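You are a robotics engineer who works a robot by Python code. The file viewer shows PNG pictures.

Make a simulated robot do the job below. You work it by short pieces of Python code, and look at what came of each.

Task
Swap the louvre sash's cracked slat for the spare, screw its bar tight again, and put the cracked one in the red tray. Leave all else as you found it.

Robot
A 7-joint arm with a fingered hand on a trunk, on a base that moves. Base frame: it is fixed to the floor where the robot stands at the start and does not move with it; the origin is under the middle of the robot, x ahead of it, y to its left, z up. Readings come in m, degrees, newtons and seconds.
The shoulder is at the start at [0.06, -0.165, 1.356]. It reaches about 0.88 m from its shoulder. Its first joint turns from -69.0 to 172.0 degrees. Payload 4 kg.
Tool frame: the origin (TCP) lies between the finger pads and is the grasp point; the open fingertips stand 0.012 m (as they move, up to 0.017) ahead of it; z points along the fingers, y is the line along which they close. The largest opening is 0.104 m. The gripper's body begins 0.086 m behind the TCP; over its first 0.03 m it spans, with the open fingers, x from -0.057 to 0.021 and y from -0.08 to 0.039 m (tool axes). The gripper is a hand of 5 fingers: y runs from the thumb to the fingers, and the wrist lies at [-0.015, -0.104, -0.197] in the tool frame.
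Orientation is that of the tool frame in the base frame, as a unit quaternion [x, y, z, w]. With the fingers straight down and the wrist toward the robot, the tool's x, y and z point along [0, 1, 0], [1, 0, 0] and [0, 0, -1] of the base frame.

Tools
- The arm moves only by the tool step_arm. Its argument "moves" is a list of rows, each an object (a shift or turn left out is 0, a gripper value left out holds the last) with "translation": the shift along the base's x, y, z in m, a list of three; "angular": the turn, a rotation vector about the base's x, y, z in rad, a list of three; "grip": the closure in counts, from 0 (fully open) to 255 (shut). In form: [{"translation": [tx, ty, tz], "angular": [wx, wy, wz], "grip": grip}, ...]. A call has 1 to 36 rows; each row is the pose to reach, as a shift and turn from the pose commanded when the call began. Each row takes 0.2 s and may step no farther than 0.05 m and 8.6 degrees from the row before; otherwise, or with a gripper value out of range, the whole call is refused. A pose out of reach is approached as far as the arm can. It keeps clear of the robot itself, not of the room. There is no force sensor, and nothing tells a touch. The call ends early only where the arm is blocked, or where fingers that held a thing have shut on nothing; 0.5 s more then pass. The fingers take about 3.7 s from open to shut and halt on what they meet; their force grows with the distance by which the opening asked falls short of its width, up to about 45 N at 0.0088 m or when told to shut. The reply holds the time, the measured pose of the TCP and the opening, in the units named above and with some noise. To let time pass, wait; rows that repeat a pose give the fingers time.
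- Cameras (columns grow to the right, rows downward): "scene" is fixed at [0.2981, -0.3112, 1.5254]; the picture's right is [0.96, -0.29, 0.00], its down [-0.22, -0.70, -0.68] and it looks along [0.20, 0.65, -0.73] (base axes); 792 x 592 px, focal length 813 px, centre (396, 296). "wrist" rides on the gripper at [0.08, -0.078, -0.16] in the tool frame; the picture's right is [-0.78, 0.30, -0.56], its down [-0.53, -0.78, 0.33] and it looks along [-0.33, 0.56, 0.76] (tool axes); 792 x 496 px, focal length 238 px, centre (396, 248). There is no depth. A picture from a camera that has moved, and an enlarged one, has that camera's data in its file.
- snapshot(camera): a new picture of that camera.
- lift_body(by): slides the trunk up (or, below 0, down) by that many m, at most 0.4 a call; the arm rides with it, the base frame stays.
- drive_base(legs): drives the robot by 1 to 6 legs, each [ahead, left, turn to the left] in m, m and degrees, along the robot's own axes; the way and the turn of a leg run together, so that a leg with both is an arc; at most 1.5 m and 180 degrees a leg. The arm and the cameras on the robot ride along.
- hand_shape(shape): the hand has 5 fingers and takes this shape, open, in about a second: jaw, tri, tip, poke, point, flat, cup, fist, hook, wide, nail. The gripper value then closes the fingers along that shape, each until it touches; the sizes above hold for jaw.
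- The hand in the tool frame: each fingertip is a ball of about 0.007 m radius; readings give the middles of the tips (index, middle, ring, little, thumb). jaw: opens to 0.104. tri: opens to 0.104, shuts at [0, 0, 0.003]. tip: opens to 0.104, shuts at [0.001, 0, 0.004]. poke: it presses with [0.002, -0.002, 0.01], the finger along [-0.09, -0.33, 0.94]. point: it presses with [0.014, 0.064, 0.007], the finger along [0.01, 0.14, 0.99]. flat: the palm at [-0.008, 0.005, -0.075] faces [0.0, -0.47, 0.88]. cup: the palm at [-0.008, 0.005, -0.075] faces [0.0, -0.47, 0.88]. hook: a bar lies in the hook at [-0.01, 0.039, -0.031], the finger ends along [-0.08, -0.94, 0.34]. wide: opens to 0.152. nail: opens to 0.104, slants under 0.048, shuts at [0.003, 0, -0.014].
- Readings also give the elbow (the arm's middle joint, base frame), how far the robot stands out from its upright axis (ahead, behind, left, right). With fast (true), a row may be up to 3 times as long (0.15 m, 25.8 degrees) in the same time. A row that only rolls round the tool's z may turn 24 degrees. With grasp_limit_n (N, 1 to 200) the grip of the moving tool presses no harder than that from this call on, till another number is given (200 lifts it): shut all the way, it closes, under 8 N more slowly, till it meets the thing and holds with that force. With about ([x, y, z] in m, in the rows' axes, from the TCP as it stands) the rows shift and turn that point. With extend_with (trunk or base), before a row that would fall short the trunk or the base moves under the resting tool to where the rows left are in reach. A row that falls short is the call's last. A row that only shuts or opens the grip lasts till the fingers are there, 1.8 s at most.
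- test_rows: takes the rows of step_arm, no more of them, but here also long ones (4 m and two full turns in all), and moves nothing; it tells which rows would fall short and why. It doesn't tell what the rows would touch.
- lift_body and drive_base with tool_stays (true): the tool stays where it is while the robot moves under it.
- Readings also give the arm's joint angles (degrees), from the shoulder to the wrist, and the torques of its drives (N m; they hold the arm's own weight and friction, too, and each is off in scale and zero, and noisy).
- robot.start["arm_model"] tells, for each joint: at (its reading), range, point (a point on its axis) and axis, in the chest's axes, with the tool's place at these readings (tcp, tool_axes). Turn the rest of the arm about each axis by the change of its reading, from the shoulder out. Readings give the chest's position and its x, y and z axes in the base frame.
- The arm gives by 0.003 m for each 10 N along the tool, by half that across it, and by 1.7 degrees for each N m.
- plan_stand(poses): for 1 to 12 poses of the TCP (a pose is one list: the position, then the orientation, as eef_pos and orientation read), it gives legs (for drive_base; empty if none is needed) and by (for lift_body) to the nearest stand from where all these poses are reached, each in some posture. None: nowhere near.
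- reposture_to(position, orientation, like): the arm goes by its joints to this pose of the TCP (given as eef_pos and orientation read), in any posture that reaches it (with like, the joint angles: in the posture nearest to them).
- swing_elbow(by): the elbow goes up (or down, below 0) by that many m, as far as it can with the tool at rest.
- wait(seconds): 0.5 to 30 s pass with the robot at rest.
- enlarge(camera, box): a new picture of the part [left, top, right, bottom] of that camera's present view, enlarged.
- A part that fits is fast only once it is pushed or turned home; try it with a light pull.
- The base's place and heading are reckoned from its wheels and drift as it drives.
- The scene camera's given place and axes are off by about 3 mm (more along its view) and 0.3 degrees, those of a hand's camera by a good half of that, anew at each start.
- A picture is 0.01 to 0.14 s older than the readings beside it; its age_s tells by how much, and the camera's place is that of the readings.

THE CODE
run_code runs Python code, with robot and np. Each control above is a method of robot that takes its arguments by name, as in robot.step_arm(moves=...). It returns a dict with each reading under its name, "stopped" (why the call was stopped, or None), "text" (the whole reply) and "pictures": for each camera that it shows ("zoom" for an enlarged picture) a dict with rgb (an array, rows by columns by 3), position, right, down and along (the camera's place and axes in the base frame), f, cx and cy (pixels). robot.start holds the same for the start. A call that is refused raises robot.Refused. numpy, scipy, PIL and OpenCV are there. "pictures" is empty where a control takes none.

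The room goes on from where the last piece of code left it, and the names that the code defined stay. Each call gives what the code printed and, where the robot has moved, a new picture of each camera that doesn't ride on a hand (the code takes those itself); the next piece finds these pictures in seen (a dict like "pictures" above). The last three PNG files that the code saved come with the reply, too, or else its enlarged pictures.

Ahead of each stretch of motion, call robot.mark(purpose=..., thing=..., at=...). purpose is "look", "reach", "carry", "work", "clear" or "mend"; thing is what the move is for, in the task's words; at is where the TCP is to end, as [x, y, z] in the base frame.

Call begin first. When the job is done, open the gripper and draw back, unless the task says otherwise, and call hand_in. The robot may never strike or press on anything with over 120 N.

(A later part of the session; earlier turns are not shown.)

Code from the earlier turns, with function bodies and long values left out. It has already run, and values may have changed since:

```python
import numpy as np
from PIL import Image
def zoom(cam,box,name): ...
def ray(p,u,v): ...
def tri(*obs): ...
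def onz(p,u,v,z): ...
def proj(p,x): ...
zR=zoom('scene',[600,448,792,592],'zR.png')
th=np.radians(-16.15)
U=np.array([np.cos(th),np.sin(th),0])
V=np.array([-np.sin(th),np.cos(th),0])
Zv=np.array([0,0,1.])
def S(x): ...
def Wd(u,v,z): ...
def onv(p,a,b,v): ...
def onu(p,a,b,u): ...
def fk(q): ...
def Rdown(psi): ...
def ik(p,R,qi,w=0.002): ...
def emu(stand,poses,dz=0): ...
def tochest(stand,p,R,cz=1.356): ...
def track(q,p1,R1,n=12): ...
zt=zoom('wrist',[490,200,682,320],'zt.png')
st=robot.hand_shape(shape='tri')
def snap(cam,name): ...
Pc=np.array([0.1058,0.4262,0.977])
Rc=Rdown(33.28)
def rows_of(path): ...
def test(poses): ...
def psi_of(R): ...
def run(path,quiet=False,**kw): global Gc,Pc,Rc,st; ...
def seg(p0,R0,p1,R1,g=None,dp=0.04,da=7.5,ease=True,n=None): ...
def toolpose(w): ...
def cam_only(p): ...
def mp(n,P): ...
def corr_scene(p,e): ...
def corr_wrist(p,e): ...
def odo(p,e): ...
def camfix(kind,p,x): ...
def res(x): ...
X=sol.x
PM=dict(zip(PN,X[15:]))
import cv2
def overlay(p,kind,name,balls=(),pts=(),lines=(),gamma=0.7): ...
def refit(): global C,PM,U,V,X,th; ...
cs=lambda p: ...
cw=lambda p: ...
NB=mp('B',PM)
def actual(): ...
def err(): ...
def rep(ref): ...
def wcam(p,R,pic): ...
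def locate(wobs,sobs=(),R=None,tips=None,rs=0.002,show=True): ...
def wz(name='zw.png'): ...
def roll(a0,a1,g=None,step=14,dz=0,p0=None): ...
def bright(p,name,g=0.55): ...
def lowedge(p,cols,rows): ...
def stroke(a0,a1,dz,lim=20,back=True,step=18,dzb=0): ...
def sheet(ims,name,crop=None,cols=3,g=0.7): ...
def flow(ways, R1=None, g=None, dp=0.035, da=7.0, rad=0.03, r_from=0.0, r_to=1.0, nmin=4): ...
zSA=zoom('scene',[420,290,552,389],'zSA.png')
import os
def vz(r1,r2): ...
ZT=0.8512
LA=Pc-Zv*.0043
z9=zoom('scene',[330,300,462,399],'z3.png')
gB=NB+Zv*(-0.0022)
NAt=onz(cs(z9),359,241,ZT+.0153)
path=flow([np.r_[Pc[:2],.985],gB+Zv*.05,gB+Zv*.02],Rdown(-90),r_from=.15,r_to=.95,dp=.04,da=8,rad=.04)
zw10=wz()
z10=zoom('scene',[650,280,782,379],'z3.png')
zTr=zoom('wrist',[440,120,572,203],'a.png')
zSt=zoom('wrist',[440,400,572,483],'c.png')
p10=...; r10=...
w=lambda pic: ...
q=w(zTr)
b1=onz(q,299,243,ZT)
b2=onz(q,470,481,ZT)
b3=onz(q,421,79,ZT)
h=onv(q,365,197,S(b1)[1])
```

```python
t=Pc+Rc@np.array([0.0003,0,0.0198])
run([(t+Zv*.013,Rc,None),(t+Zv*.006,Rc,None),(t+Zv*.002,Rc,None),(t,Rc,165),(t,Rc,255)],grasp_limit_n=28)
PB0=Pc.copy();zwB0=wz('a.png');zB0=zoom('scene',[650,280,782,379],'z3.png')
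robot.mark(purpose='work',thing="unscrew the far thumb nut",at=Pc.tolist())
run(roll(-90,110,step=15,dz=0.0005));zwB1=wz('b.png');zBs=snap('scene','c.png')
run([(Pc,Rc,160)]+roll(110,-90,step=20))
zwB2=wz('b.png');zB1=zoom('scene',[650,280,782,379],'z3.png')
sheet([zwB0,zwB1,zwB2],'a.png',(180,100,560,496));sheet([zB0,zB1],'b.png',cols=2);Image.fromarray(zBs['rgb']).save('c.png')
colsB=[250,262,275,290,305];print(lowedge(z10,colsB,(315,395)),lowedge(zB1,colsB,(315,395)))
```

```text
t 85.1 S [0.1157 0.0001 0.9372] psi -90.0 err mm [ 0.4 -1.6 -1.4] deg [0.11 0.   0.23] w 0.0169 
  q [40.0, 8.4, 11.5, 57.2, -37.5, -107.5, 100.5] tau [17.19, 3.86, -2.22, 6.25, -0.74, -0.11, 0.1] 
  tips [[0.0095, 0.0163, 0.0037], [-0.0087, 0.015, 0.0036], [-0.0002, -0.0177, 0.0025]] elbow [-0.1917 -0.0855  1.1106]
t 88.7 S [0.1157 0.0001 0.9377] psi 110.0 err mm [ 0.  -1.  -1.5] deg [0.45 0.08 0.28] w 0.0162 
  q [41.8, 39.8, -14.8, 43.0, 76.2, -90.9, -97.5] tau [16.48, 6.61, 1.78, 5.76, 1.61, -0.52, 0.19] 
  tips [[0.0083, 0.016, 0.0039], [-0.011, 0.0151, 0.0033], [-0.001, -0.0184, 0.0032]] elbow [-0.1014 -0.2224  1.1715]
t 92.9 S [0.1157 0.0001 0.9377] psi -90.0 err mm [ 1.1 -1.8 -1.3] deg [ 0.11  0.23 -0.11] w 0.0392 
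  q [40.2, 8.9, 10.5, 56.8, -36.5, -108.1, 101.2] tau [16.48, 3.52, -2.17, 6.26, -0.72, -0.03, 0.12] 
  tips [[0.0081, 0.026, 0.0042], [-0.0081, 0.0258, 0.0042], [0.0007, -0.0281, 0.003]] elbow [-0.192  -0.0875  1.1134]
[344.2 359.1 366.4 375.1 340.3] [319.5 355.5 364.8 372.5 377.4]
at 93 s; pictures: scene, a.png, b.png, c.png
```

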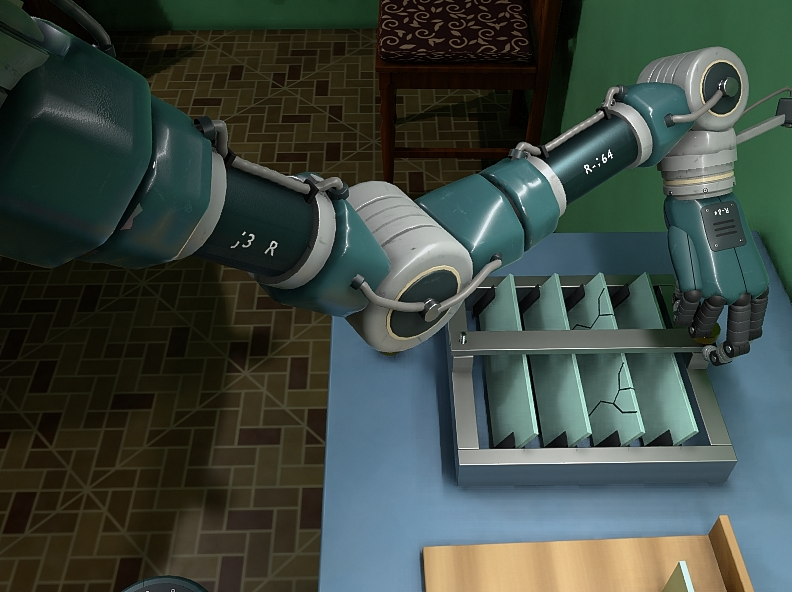

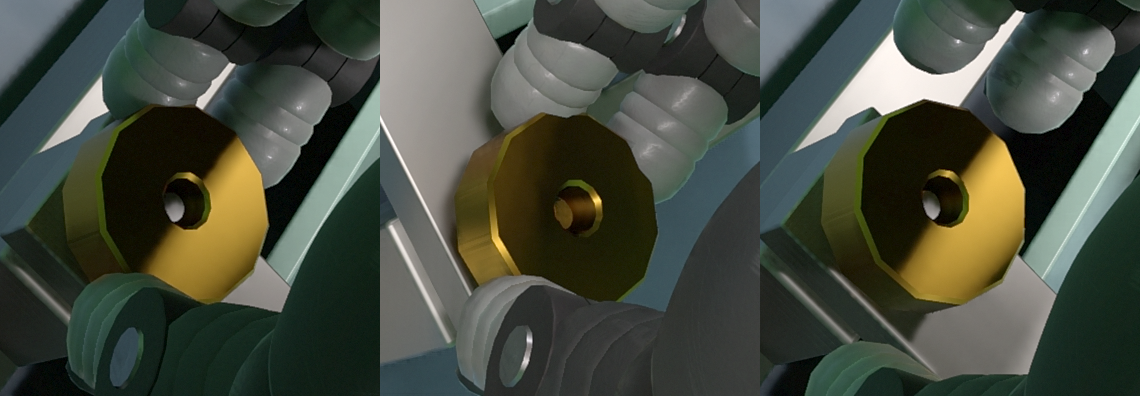

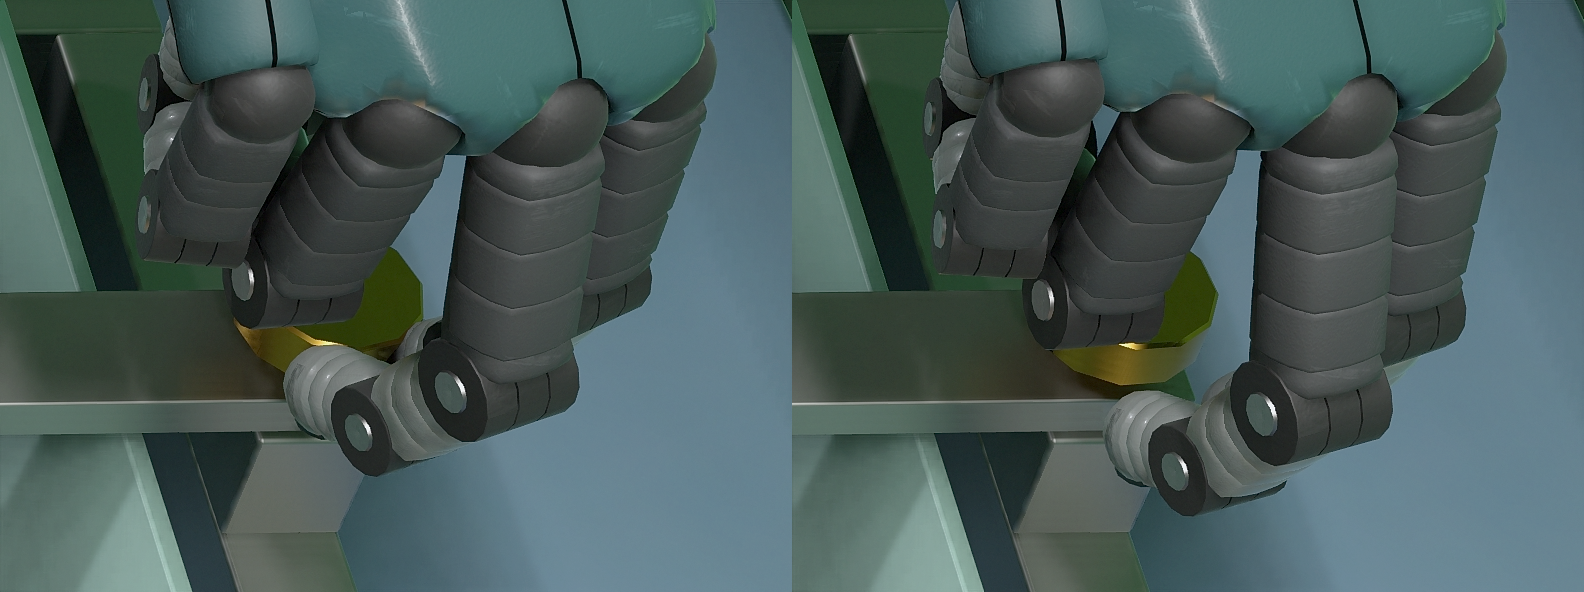

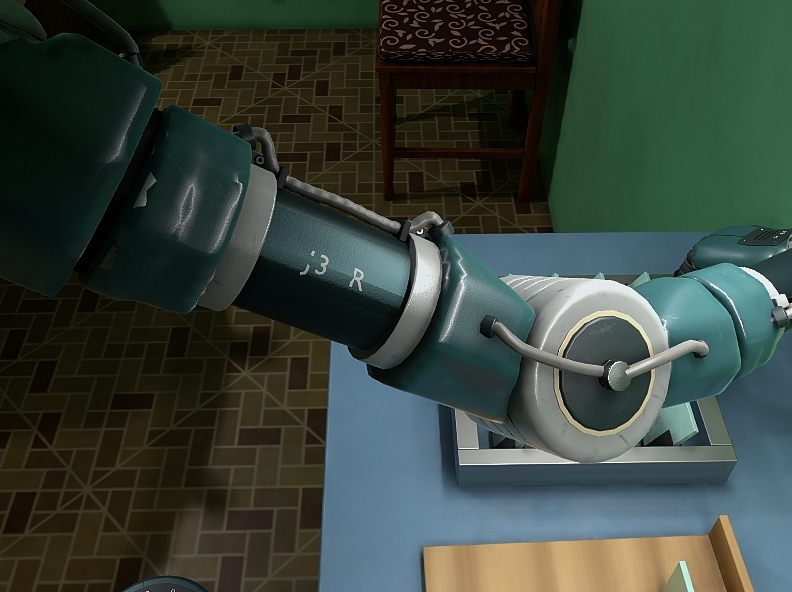

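```python
colsB=[290,305,320,335,350,365]
baseB=lowedge(zB1,colsB,(360,395))+2.2;print(baseB);prev=2.2;nB=1;WS=[];SS=[zB1]
for i in range(5):
    WS.append(stroke(-90,110,0.0007,lim=16,dzb=-0.0001));nB+=1
    SS.append(zoom('scene',[650,280,782,379],'z3.png'));e=baseB-lowedge(SS[-1],colsB,(int(361-prev),int(396-prev)));cur=np.median(e);print(nB,e,'rise mm %.2f'%(cur/4.1))
    if not 1.2<cur-prev<3.4:prev=cur;break
    prev=cur
sheet(WS,'a.png',(200,180,480,430),cols=5);sheet(SS,'b.png',(220,280,440,420),cols=6);wz();
```

```text
[374.7 379.6 384.3 386.4 385.4 384.3]
end 97.3 0.02 [15.5, 6.4, 1.53, 5.99, 1.63, -1.27, 0.27] [[0.0084, 0.0165, 0.0046], [-0.0097, 0.0151, 0.0042], [-0.0001, -0.0184, 0.0032]]
2 [5.8 4.2 4.  5.6 4.  3.4] rise mm 1.00
end 105.6 0.02 [14.68, 7.62, 1.41, 4.82, 0.96, -1.28, 0.24] [[0.0077, 0.0174, 0.0042], [-0.0087, 0.0146, 0.0042], [0.0, -0.0197, 0.0035]]
3 [6.6 6.6 7.8 6.3 5.9 7.2] rise mm 1.61
end 113.9 0.0191 [14.61, 7.3, 1.54, 5.0, 1.31, -1.3, 0.27] [[0.0103, 0.0171, 0.003], [-0.0093, 0.0149, 0.0042], [-0.0002, -0.0174, 0.0027]]
4 [10.4  9.6  9.   9.2  8.6  7.9] rise mm 2.22
end 122.2 0.0216 [13.59, 7.01, 1.79, 5.18, 1.35, -1.05, 0.32] [[0.0076, 0.0177, 0.0028], [-0.01, 0.0158, 0.0025], [-0.0001, -0.0176, 0.0041]]
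5 [13.6 10.5 12.2 12.4  9.3 10.9] rise mm 2.82
end 130.5 0.0194 [14.14, 7.76, 1.86, 4.99, 0.97, -1.02, 0.28] [[0.0081, 0.0154, 0.0045], [-0.0089, 0.0143, 0.0043], [-0.0003, -0.0187, 0.0029]]
6 [14.  14.5 14.8 12.7 12.6 13.2] rise mm 3.32
at 134 s; pictures: scene, a.png, b.png, zw.png
```

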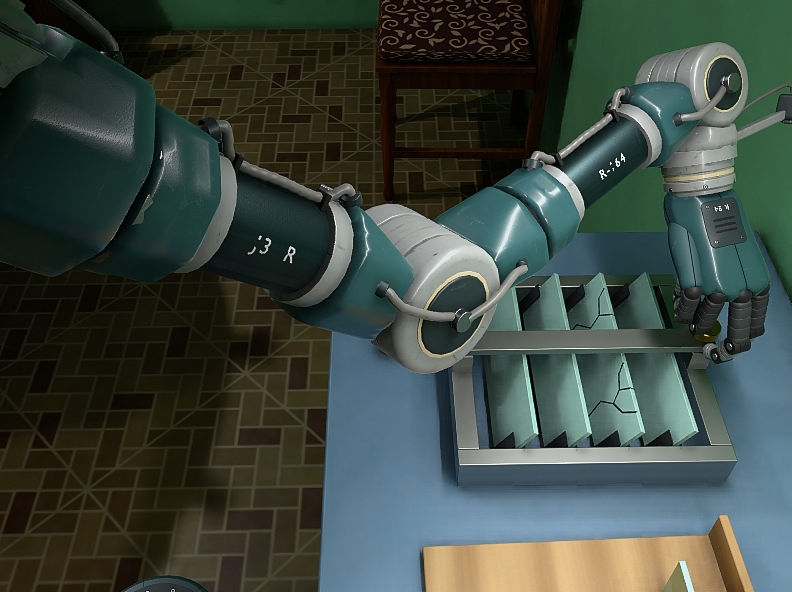

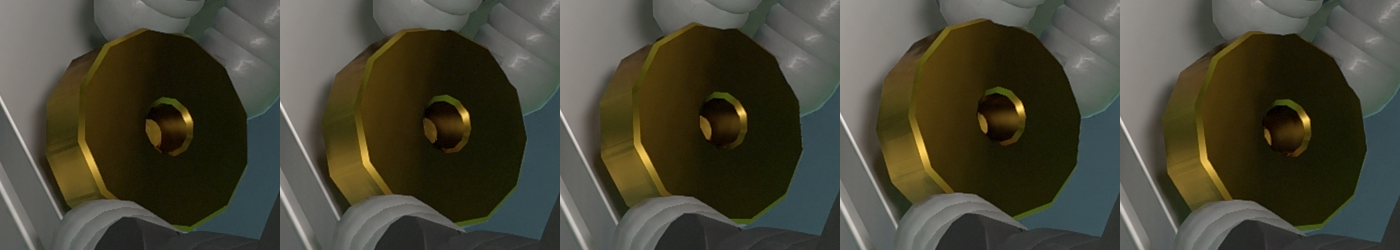

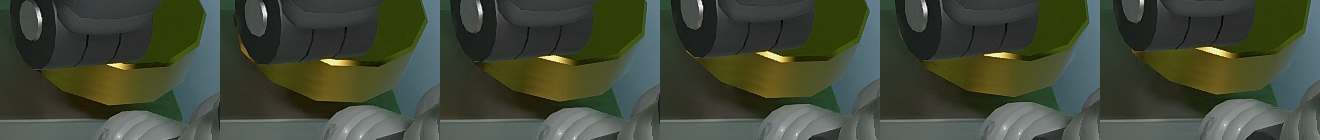

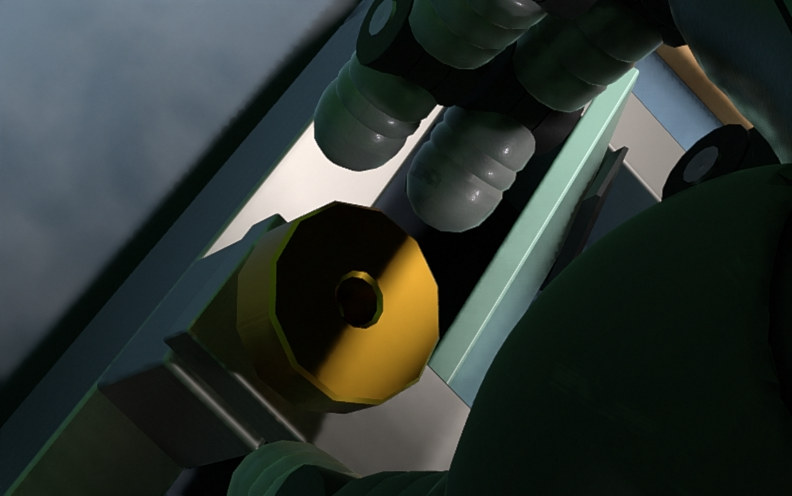

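```python
pth=[(Pc,Rc,255)]+roll(-90,60,step=16,dz=0.0006)
e=pth[-1][0];PBfree=e.copy()
run(pth+[(e+Zv*.0015,Rdown(60),None),(e+Zv*.003,Rdown(60),None)],grasp_limit_n=12)
wz();
```

```text
t 138.7 S [0.1157 0.0001 0.9443] psi 60.0 err mm [ 1.5 -1.8 -2.5] deg [-0.03 -0.11 -0.02] w 0.021 
  q [19.1, 50.0, -13.1, 76.3, 70.9, -58.4, -34.7] tau [12.46, 10.36, 4.58, 7.1, 1.42, 0.71, 0.3] 
  tips [[0.0089, 0.0172, 0.0026], [-0.0096, 0.0156, 0.0052], [0.0, -0.0186, 0.0031]] elbow [-0.1324 -0.325   1.1525]
at 139 s; pictures: scene, zw.png
```

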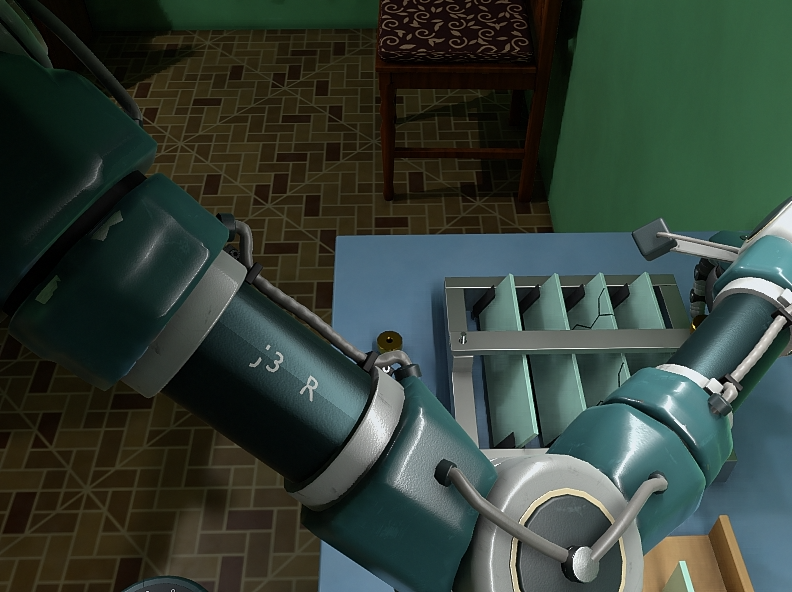

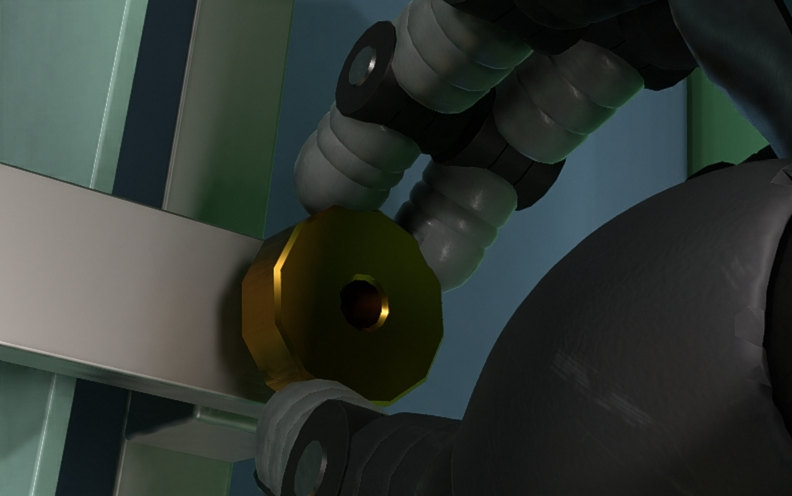

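```python
zw11=zoom('wrist',[290,240,422,323],'zw.png');z11=zoom('scene',[650,280,782,379],'z3.png')
q=wcam(Pc,Rc,zw11)
print([proj(q,NB+Zv*d).round(1) for d in (.0036,.006)],'slat4/bar',proj(q,Wd(.125,.0116,PM['zb'])))
im=np.ascontiguousarray(zw11['rgb'].copy())
def draw(pic,q,lines,name,g=.7,col=(255,0,0)):
    im=np.ascontiguousarray(np.clip((pic['rgb']/255.)**g*255,0,255).astype('uint8'))
    I=lambda x:tuple(int(round(t*16)) for t in proj(q,x))
    for l in lines:
        for a,b in zip(l[:-1],l[1:]):cv2.line(im,I(a),I(b),col,1,cv2.LINE_AA,4)
    if name:Image.fromarray(im).save(name)
    return im
def circ(c_,r,a=None,b=None):
    a=U if a is None else a;b=V if b is None else b
    return [c_+r*(a*np.cos(t)+b*np.sin(t)) for t in np.linspace(0,2*np.pi,37)]
draw(zw11,q,[[Wd(.05,s*.0118,PM['zb']),Wd(.127,s*.0118,PM['zb'])] for s in(-1,1)]+[[mp(('s',4,1),PM),mp(('s',4,-1),PM)],[mp(('f',1,1),PM),mp(('f',1,-1),PM)],circ(NB+Zv*.006,.0037)],'zw.png')
draw(z11,cs(z11),[circ(NB+Zv*.005,.0138),circ(NB+Zv*(.006-.0102),.0138)],'z3.png');
```

```text
[array([597.2, 307.4]), array([606.8, 304. ])] slat4/bar [590.62451537 272.70336122]
at 139 s; pictures: zw.png, z3.png
```

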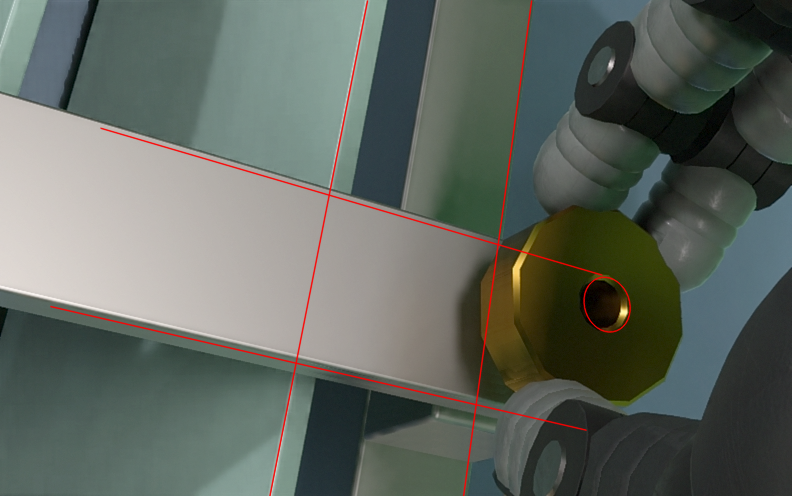

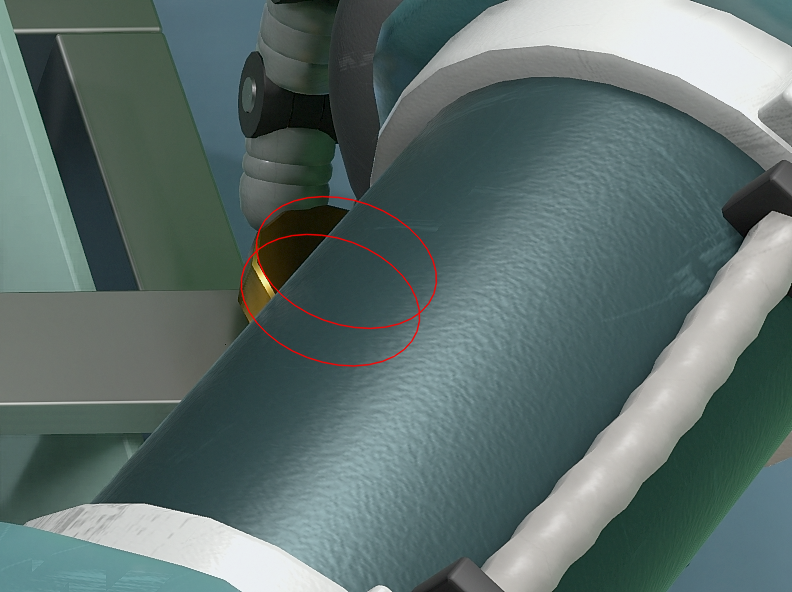

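```python
run(roll(60,110,step=14))
zw11=zoom('wrist',[290,240,422,323],'zw.png')
q=wcam(Pc,Rc,zw11);rep(Pc)
LINES=[[Wd(.0,s*.0118,PM['zb']),Wd(.127,s*.0118,PM['zb'])] for s in(-1,1)]+[[mp(('s',4,1),PM),mp(('s',4,-1),PM)],[mp(('f',1,1),PM),mp(('f',1,-1),PM)]]
draw(zw11,q,LINES+[circ(NB+Zv*.006,.0037)],'zw.png');print([proj(q,NB+Zv*d).round(1) for d in (.0036,.006)])
```

```text
t 140.3 S [0.1157 0.0001 0.9443] psi 110.0 err mm [ 1.9 -0.2 -1.9] deg [ 0.15 -0.21 -0.08] w 0.0207 
  q [42.9, 43.0, -23.0, 44.5, 83.6, -88.0, -95.6] tau [16.73, 7.71, 3.01, 5.82, 1.69, -0.7, 0.19] 
  tips [[0.0089, 0.0172, 0.0026], [-0.0096, 0.0156, 0.0052], [0.0004, -0.0196, 0.003]] elbow [-0.0983 -0.2317  1.1796]
  actual-ref mm [ 3.  -1.4 -2.7] act-cmd [ 3.  -1.4 -2.7] rot [ 0.08 -0.08 -0.19]
[array([597.7, 305.7]), array([607.3, 302.2])]
at 140 s; pictures: scene, zw.png
```

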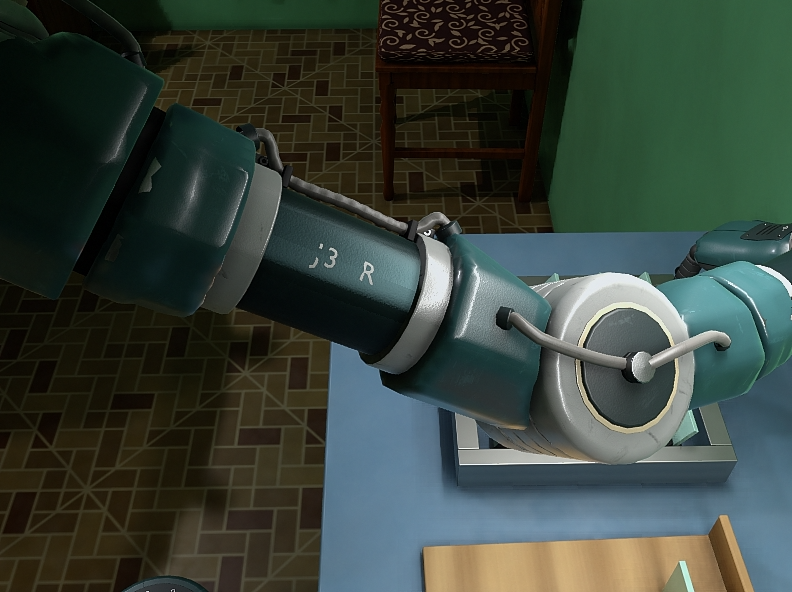

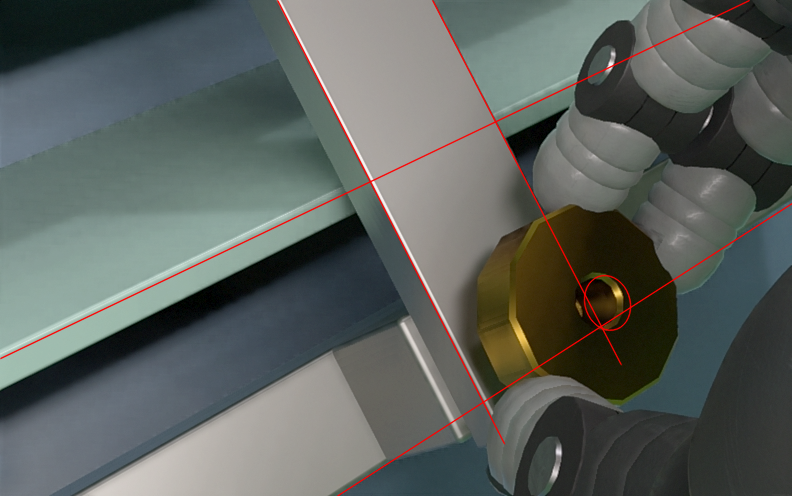

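```python
p_=PBfree-Zv*.0002
run([(p_,Rc,None),(p_,Rc,160)]+roll(110,-90,step=20,p0=p_),quiet=True)
z12=zoom('scene',[650,280,782,379],'z3.png');print((baseB-lowedge(z12,colsB,(345,382)))/4.1)
pth=[(Pc,Rc,255)]+roll(-90,10,step=16,dz=0.0004)
e=pth[-1][0];PBfree=e.copy()
run(pth+[(e+Zv*.002,Rdown(10),None),(e+Zv*.0035,Rdown(10),None)],grasp_limit_n=12)
zw11=zoom('wrist',[290,240,422,323],'zw.png');z11=zoom('scene',[650,280,782,379],'z3.png')
q=wcam(Pc,Rc,zw11);draw(zw11,q,LINES+[circ(NB+Zv*.007,.0037)],'zw.png')
draw(z11,cs(z11),[circ(NB+Zv*.006,.0138),circ(NB+Zv*(.007-.0102),.0138)],'z3.png');
```

```text
[4.51219512 4.2195122  3.85365854 4.04878049 3.70731707 3.3902439 ]
t 148.1 S [0.1157 0.0001 0.945 ] psi 10.0 err mm [ 0.9 -1.2 -0.3] deg [-0.25  0.06 -0.02] w 0.0206 
  q [12.8, 39.1, -5.5, 91.2, 21.7, -67.8, 30.3] tau [10.91, 8.92, 3.06, 6.53, -0.09, 0.65, 0.18] 
  tips [[0.0101, 0.0171, 0.0047], [-0.0093, 0.0162, 0.0035], [-0.0005, -0.0173, 0.0024]] elbow [-0.1789 -0.3052  1.1034]
at 148 s; pictures: scene, zw.png, z3.png
```

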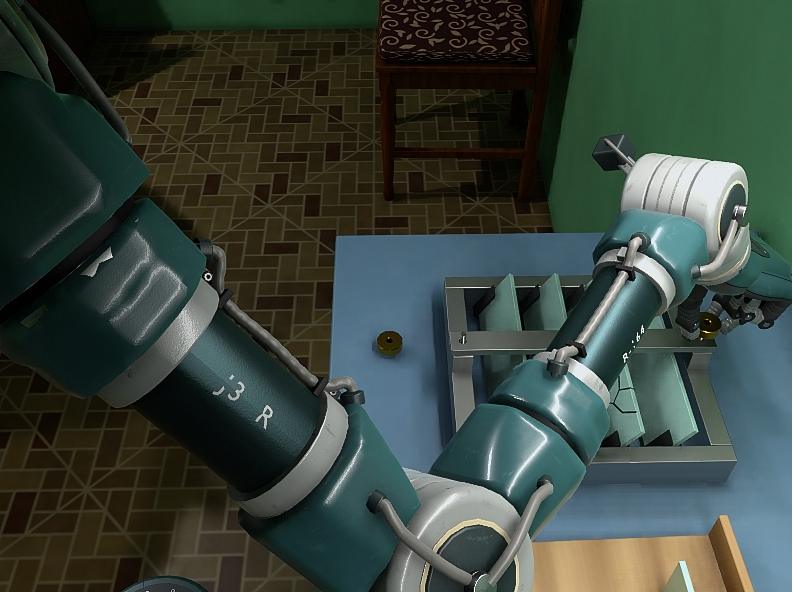

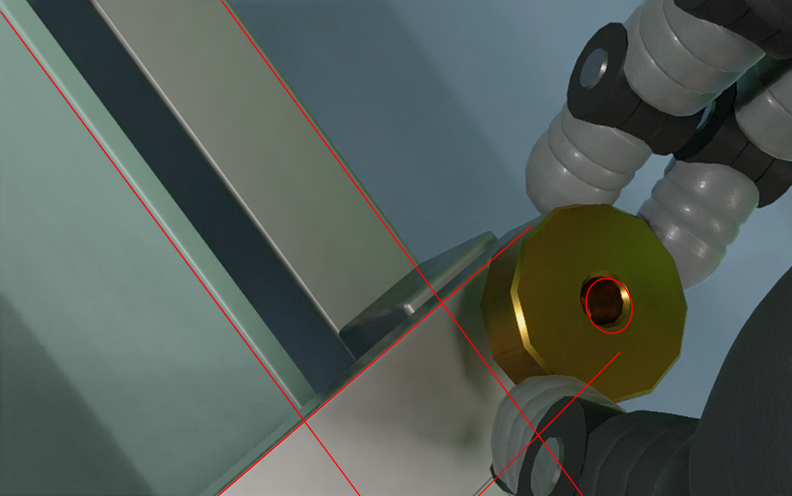

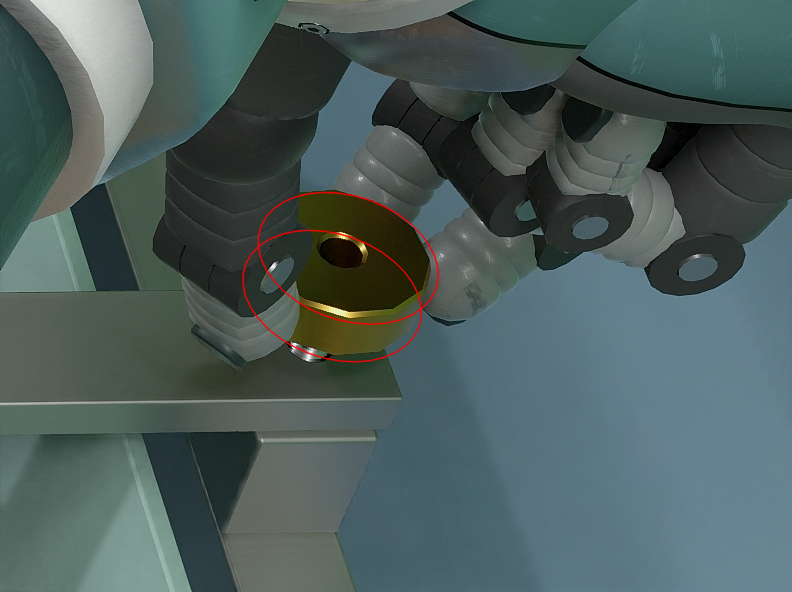

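```python
LB=Wd(.185,-.04,ZT+.0138)
robot.mark(purpose='carry',thing="far thumb nut, to the table",at=LB.tolist())
path=flow([Pc+Zv*.025,np.r_[LB[:2],Pc[2]+.02],LB],r_from=.08,r_to=.85,dp=.022)
print(test([(p,R) for p,R,g in path]))
run(path);zw13=wz('a.png');z13a=zoom('scene',[660,330,792,429],'z3.png')
run([(Pc,Rc,150)])
zw13b=wz('a.png');z13=zoom('scene',[660,330,792,429],'z3.png');zSB=zoom('scene',[640,290,772,389],'zSB.png')
sheet([zw13,zw13b],'a.png',(180,100,560,496),cols=2);sheet([z13a,z13],'b.png',cols=2);os.remove('z3.png')
```

```text
every row is in reach
t 151.1 S [ 0.185 -0.04   0.865] psi 10.0 err mm [ 0.7 -1.2  0. ] deg [-0.25  0.06 -0.18] w 0.0203 
  q [18.0, 37.8, -5.6, 65.9, 27.2, -49.7, 17.1] tau [11.19, 10.05, 2.72, 6.17, -0.29, 0.88, 0.14] 
  tips [[0.0081, 0.0169, 0.0044], [-0.0087, 0.0154, 0.0044], [0.0008, -0.0187, 0.0025]] elbow [-0.1632 -0.2839  1.1052]
t 152.9 S [ 0.185 -0.04   0.865] psi 10.0 err mm [ 0.3 -1.1 -0.1] deg [-0.25  0.06 -0.18] w 0.0416 
  q [18.0, 37.8, -5.6, 65.9, 27.2, -49.7, 17.1] tau [11.48, 10.4, 2.54, 5.86, -0.19, 0.79, 0.09] 
  tips [[0.008, 0.0289, 0.0036], [-0.0082, 0.0293, 0.004], [0.0005, -0.0285, 0.0032]] elbow [-0.1672 -0.282   1.1065]
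at 153 s; pictures: scene, zSB.png, a.png, b.png
```

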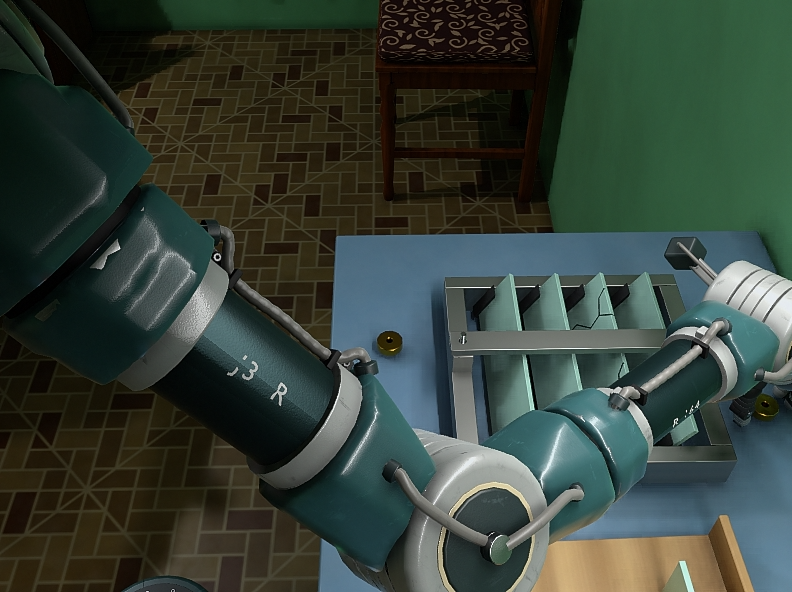

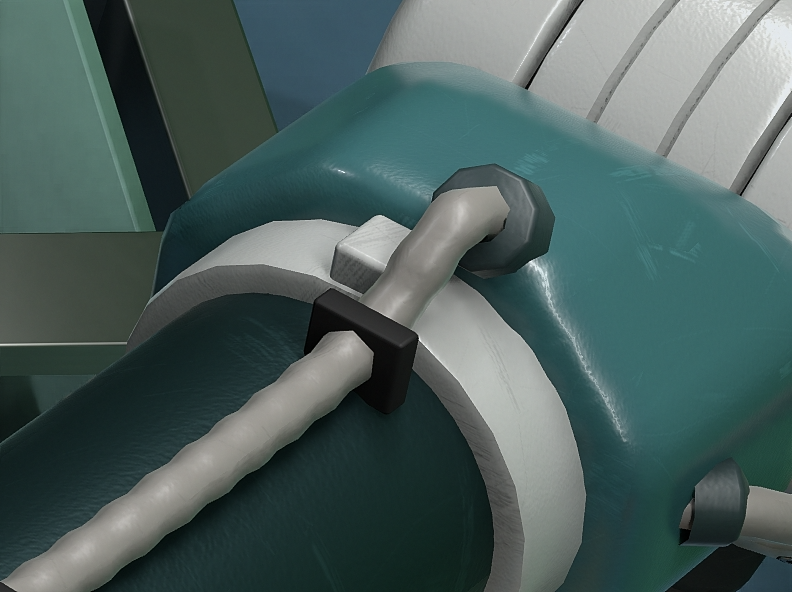

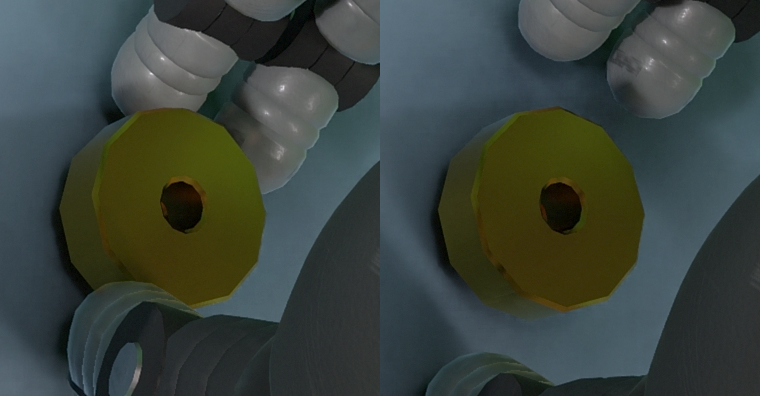

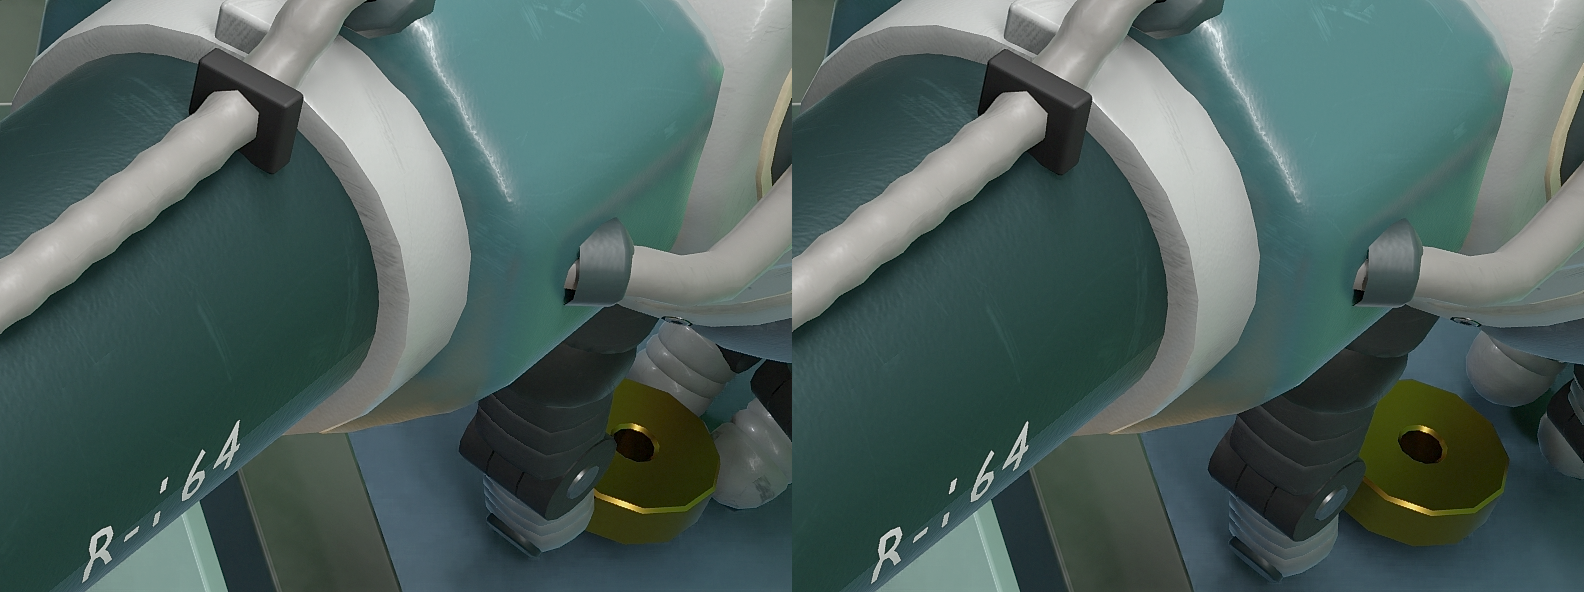

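```python
NBt=onz(cs(z13),630,444,ZT+.0153);print(S(NBt))
PSV=np.degrees(th)+90
gBar=Wd(.0015,.0008,.9222+.0037)
robot.mark(purpose='reach',thing="the sash's bar",at=gBar.tolist())
path=flow([np.r_[Pc[:2],.98],gBar+Zv*.055,gBar+Zv*.012],Rdown(PSV),r_from=.2,r_to=.9,dp=.035,da=8,rad=.035)
path=[(p,R,165 if i>5 else None) for i,(p,R,g) in enumerate(path)]
print(test([(p,R) for p,R,g in path]))
run(path)
W14=snap('wrist','w.png');zw14=zoom('wrist',[290,240,422,323],'zw.png')
def barlines(c_,a,b):
    n=np.cross(a,b);k=[c_+a*i*.1272+b*j*.0118 for i,j in [(-1,-1),(1,-1),(1,1),(-1,1),(-1,-1)]]
    return [k,circ(c_-a*PM['nu'],.0039,a,b),circ(c_+a*PM['nu'],.0039,a,b)]
SL=[[mp(('s',i,1),PM),mp(('s',i,-1),PM)] for i in(1,2,3,4)]+[[mp(('f',i,j),PM) for i,j in [(-1,-1),(1,-1),(1,1),(-1,1),(-1,-1)]]]
draw(zw14,wcam(Pc,Rc,zw14),SL+barlines(Wd(0,0,PM['zb']),U,V),'zw.png')
zw14b=zoom('wrist',[170,180,302,263+0],'a.png');print(proj(wcam(Pc,Rc,W14),Wd(-.1155,0,.93)))
draw(zw14b,wcam(Pc,Rc,zw14b),SL+barlines(Wd(0,0,PM['zb']),U,V),'a.png');
```

```text
[ 0.183  -0.0389  0.8665]
every row is in reach
t 156.4 S [0.0015 0.0008 0.9379] psi 74.8 err mm [ 0.9 -1.9 -0.2] deg [-0.2   0.26  0.09] w 0.0363 
  q [4.6, 51.1, -8.9, 95.8, 72.2, -60.6, -36.8] tau [8.58, 10.11, 4.05, 4.75, 0.32, 0.74, 0.12] 
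  tips [[0.0079, 0.0257, 0.0038], [-0.0096, 0.0266, 0.0045], [0.0003, -0.0263, 0.0027]] elbow [-0.1665 -0.3677  1.1414]
[246.99758478 211.07064508]
at 156 s; pictures: scene, w.png, zw.png, a.png
```

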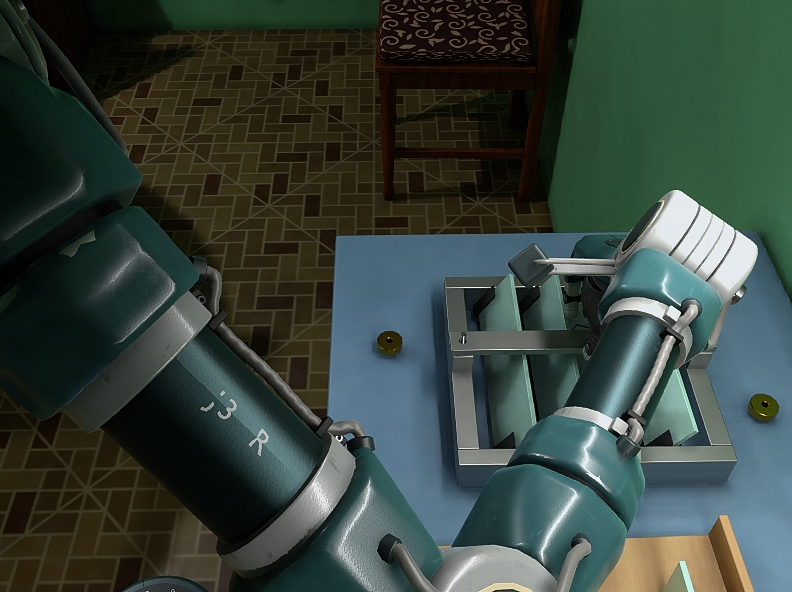

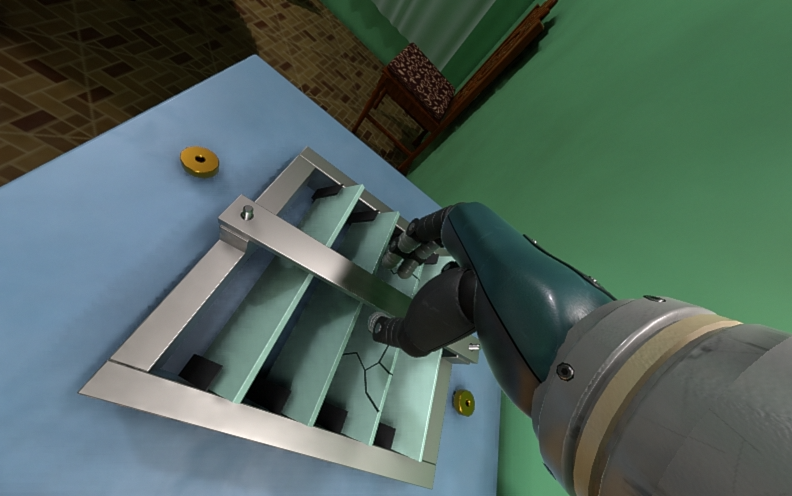

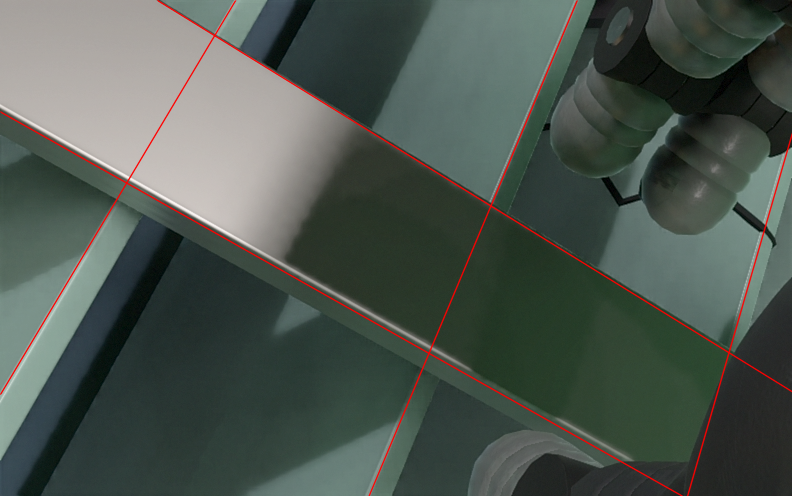

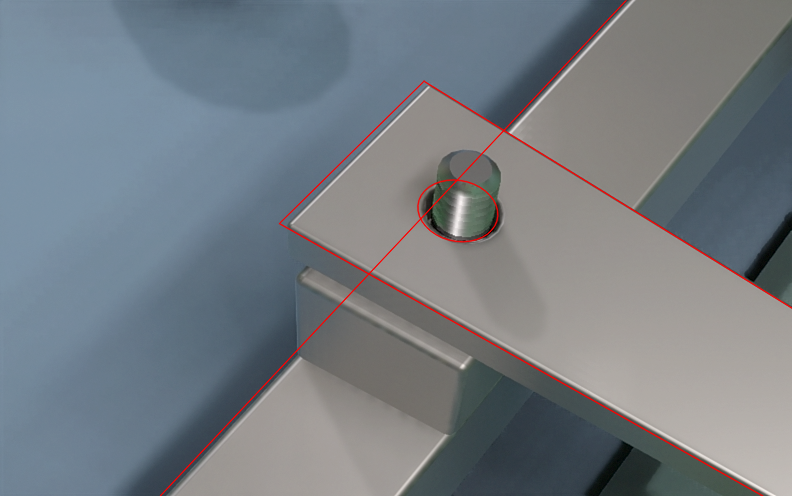

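```python
BOXA=[190,170,322,253];BOXB=[420,305,552,388]
def barpics():
    return zoom('wrist',BOXA,'t.png'),zoom('wrist',[290,240,422,323],'t.png'),zoom('wrist',BOXB,'t.png'),zoom('scene',[420,280,552,379],'t.png')
def show4(ps,name='a.png'):
    sheet([(p['rgb'] if isinstance(p,dict) else p)[:496] for p in ps],name,cols=2,g=.8)
    if os.path.exists('t.png'):os.remove('t.png')
run([(gBar+Zv*.006,Rc,None),(gBar+Zv*.002,Rc,None),(gBar,Rc,None),(gBar,Rc,255)],grasp_limit_n=15)
bp0=barpics();show4(bp0)
robot.mark(purpose='carry',thing="the sash's bar, to the table",at=Wd(0.0015,.18,.861).tolist())
run([(gBar+Zv*.002,Rc,None),(gBar+Zv*.005,Rc,None),(gBar+Zv*.007,Rc,None)])
bp1=barpics();show4(bp1,'b.png')
```

```text
t 158.9 S [0.0015 0.0008 0.9259] psi 74.8 err mm [-0.1 -1.5 -1.2] deg [-0.07  0.36 -0.02] w 0.0195 
  q [4.5, 50.1, -9.6, 94.3, 71.8, -59.5, -38.0] tau [8.78, 10.4, 4.18, 4.54, 0.22, 0.6, 0.1] 
  tips [[0.0083, 0.0149, 0.0044], [-0.0073, 0.0163, 0.0029], [0.0002, -0.0176, 0.0034]] elbow [-0.1707 -0.3679  1.1377]
t 159.9 S [0.0015 0.0008 0.9329] psi 74.8 err mm [-0.1 -1.8 -1.4] deg [-0.07  0.36 -0.02] w 0.0192 
  q [4.5, 50.6, -9.3, 95.3, 71.9, -60.0, -37.1] tau [8.95, 11.17, 4.82, 5.29, 0.47, 0.63, 0.13] 
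  tips [[0.0083, 0.0149, 0.0044], [-0.0073, 0.0163, 0.0029], [0.0002, -0.0176, 0.0034]] elbow [-0.166 -0.367  1.142]
at 160 s; pictures: scene, a.png, b.png
```

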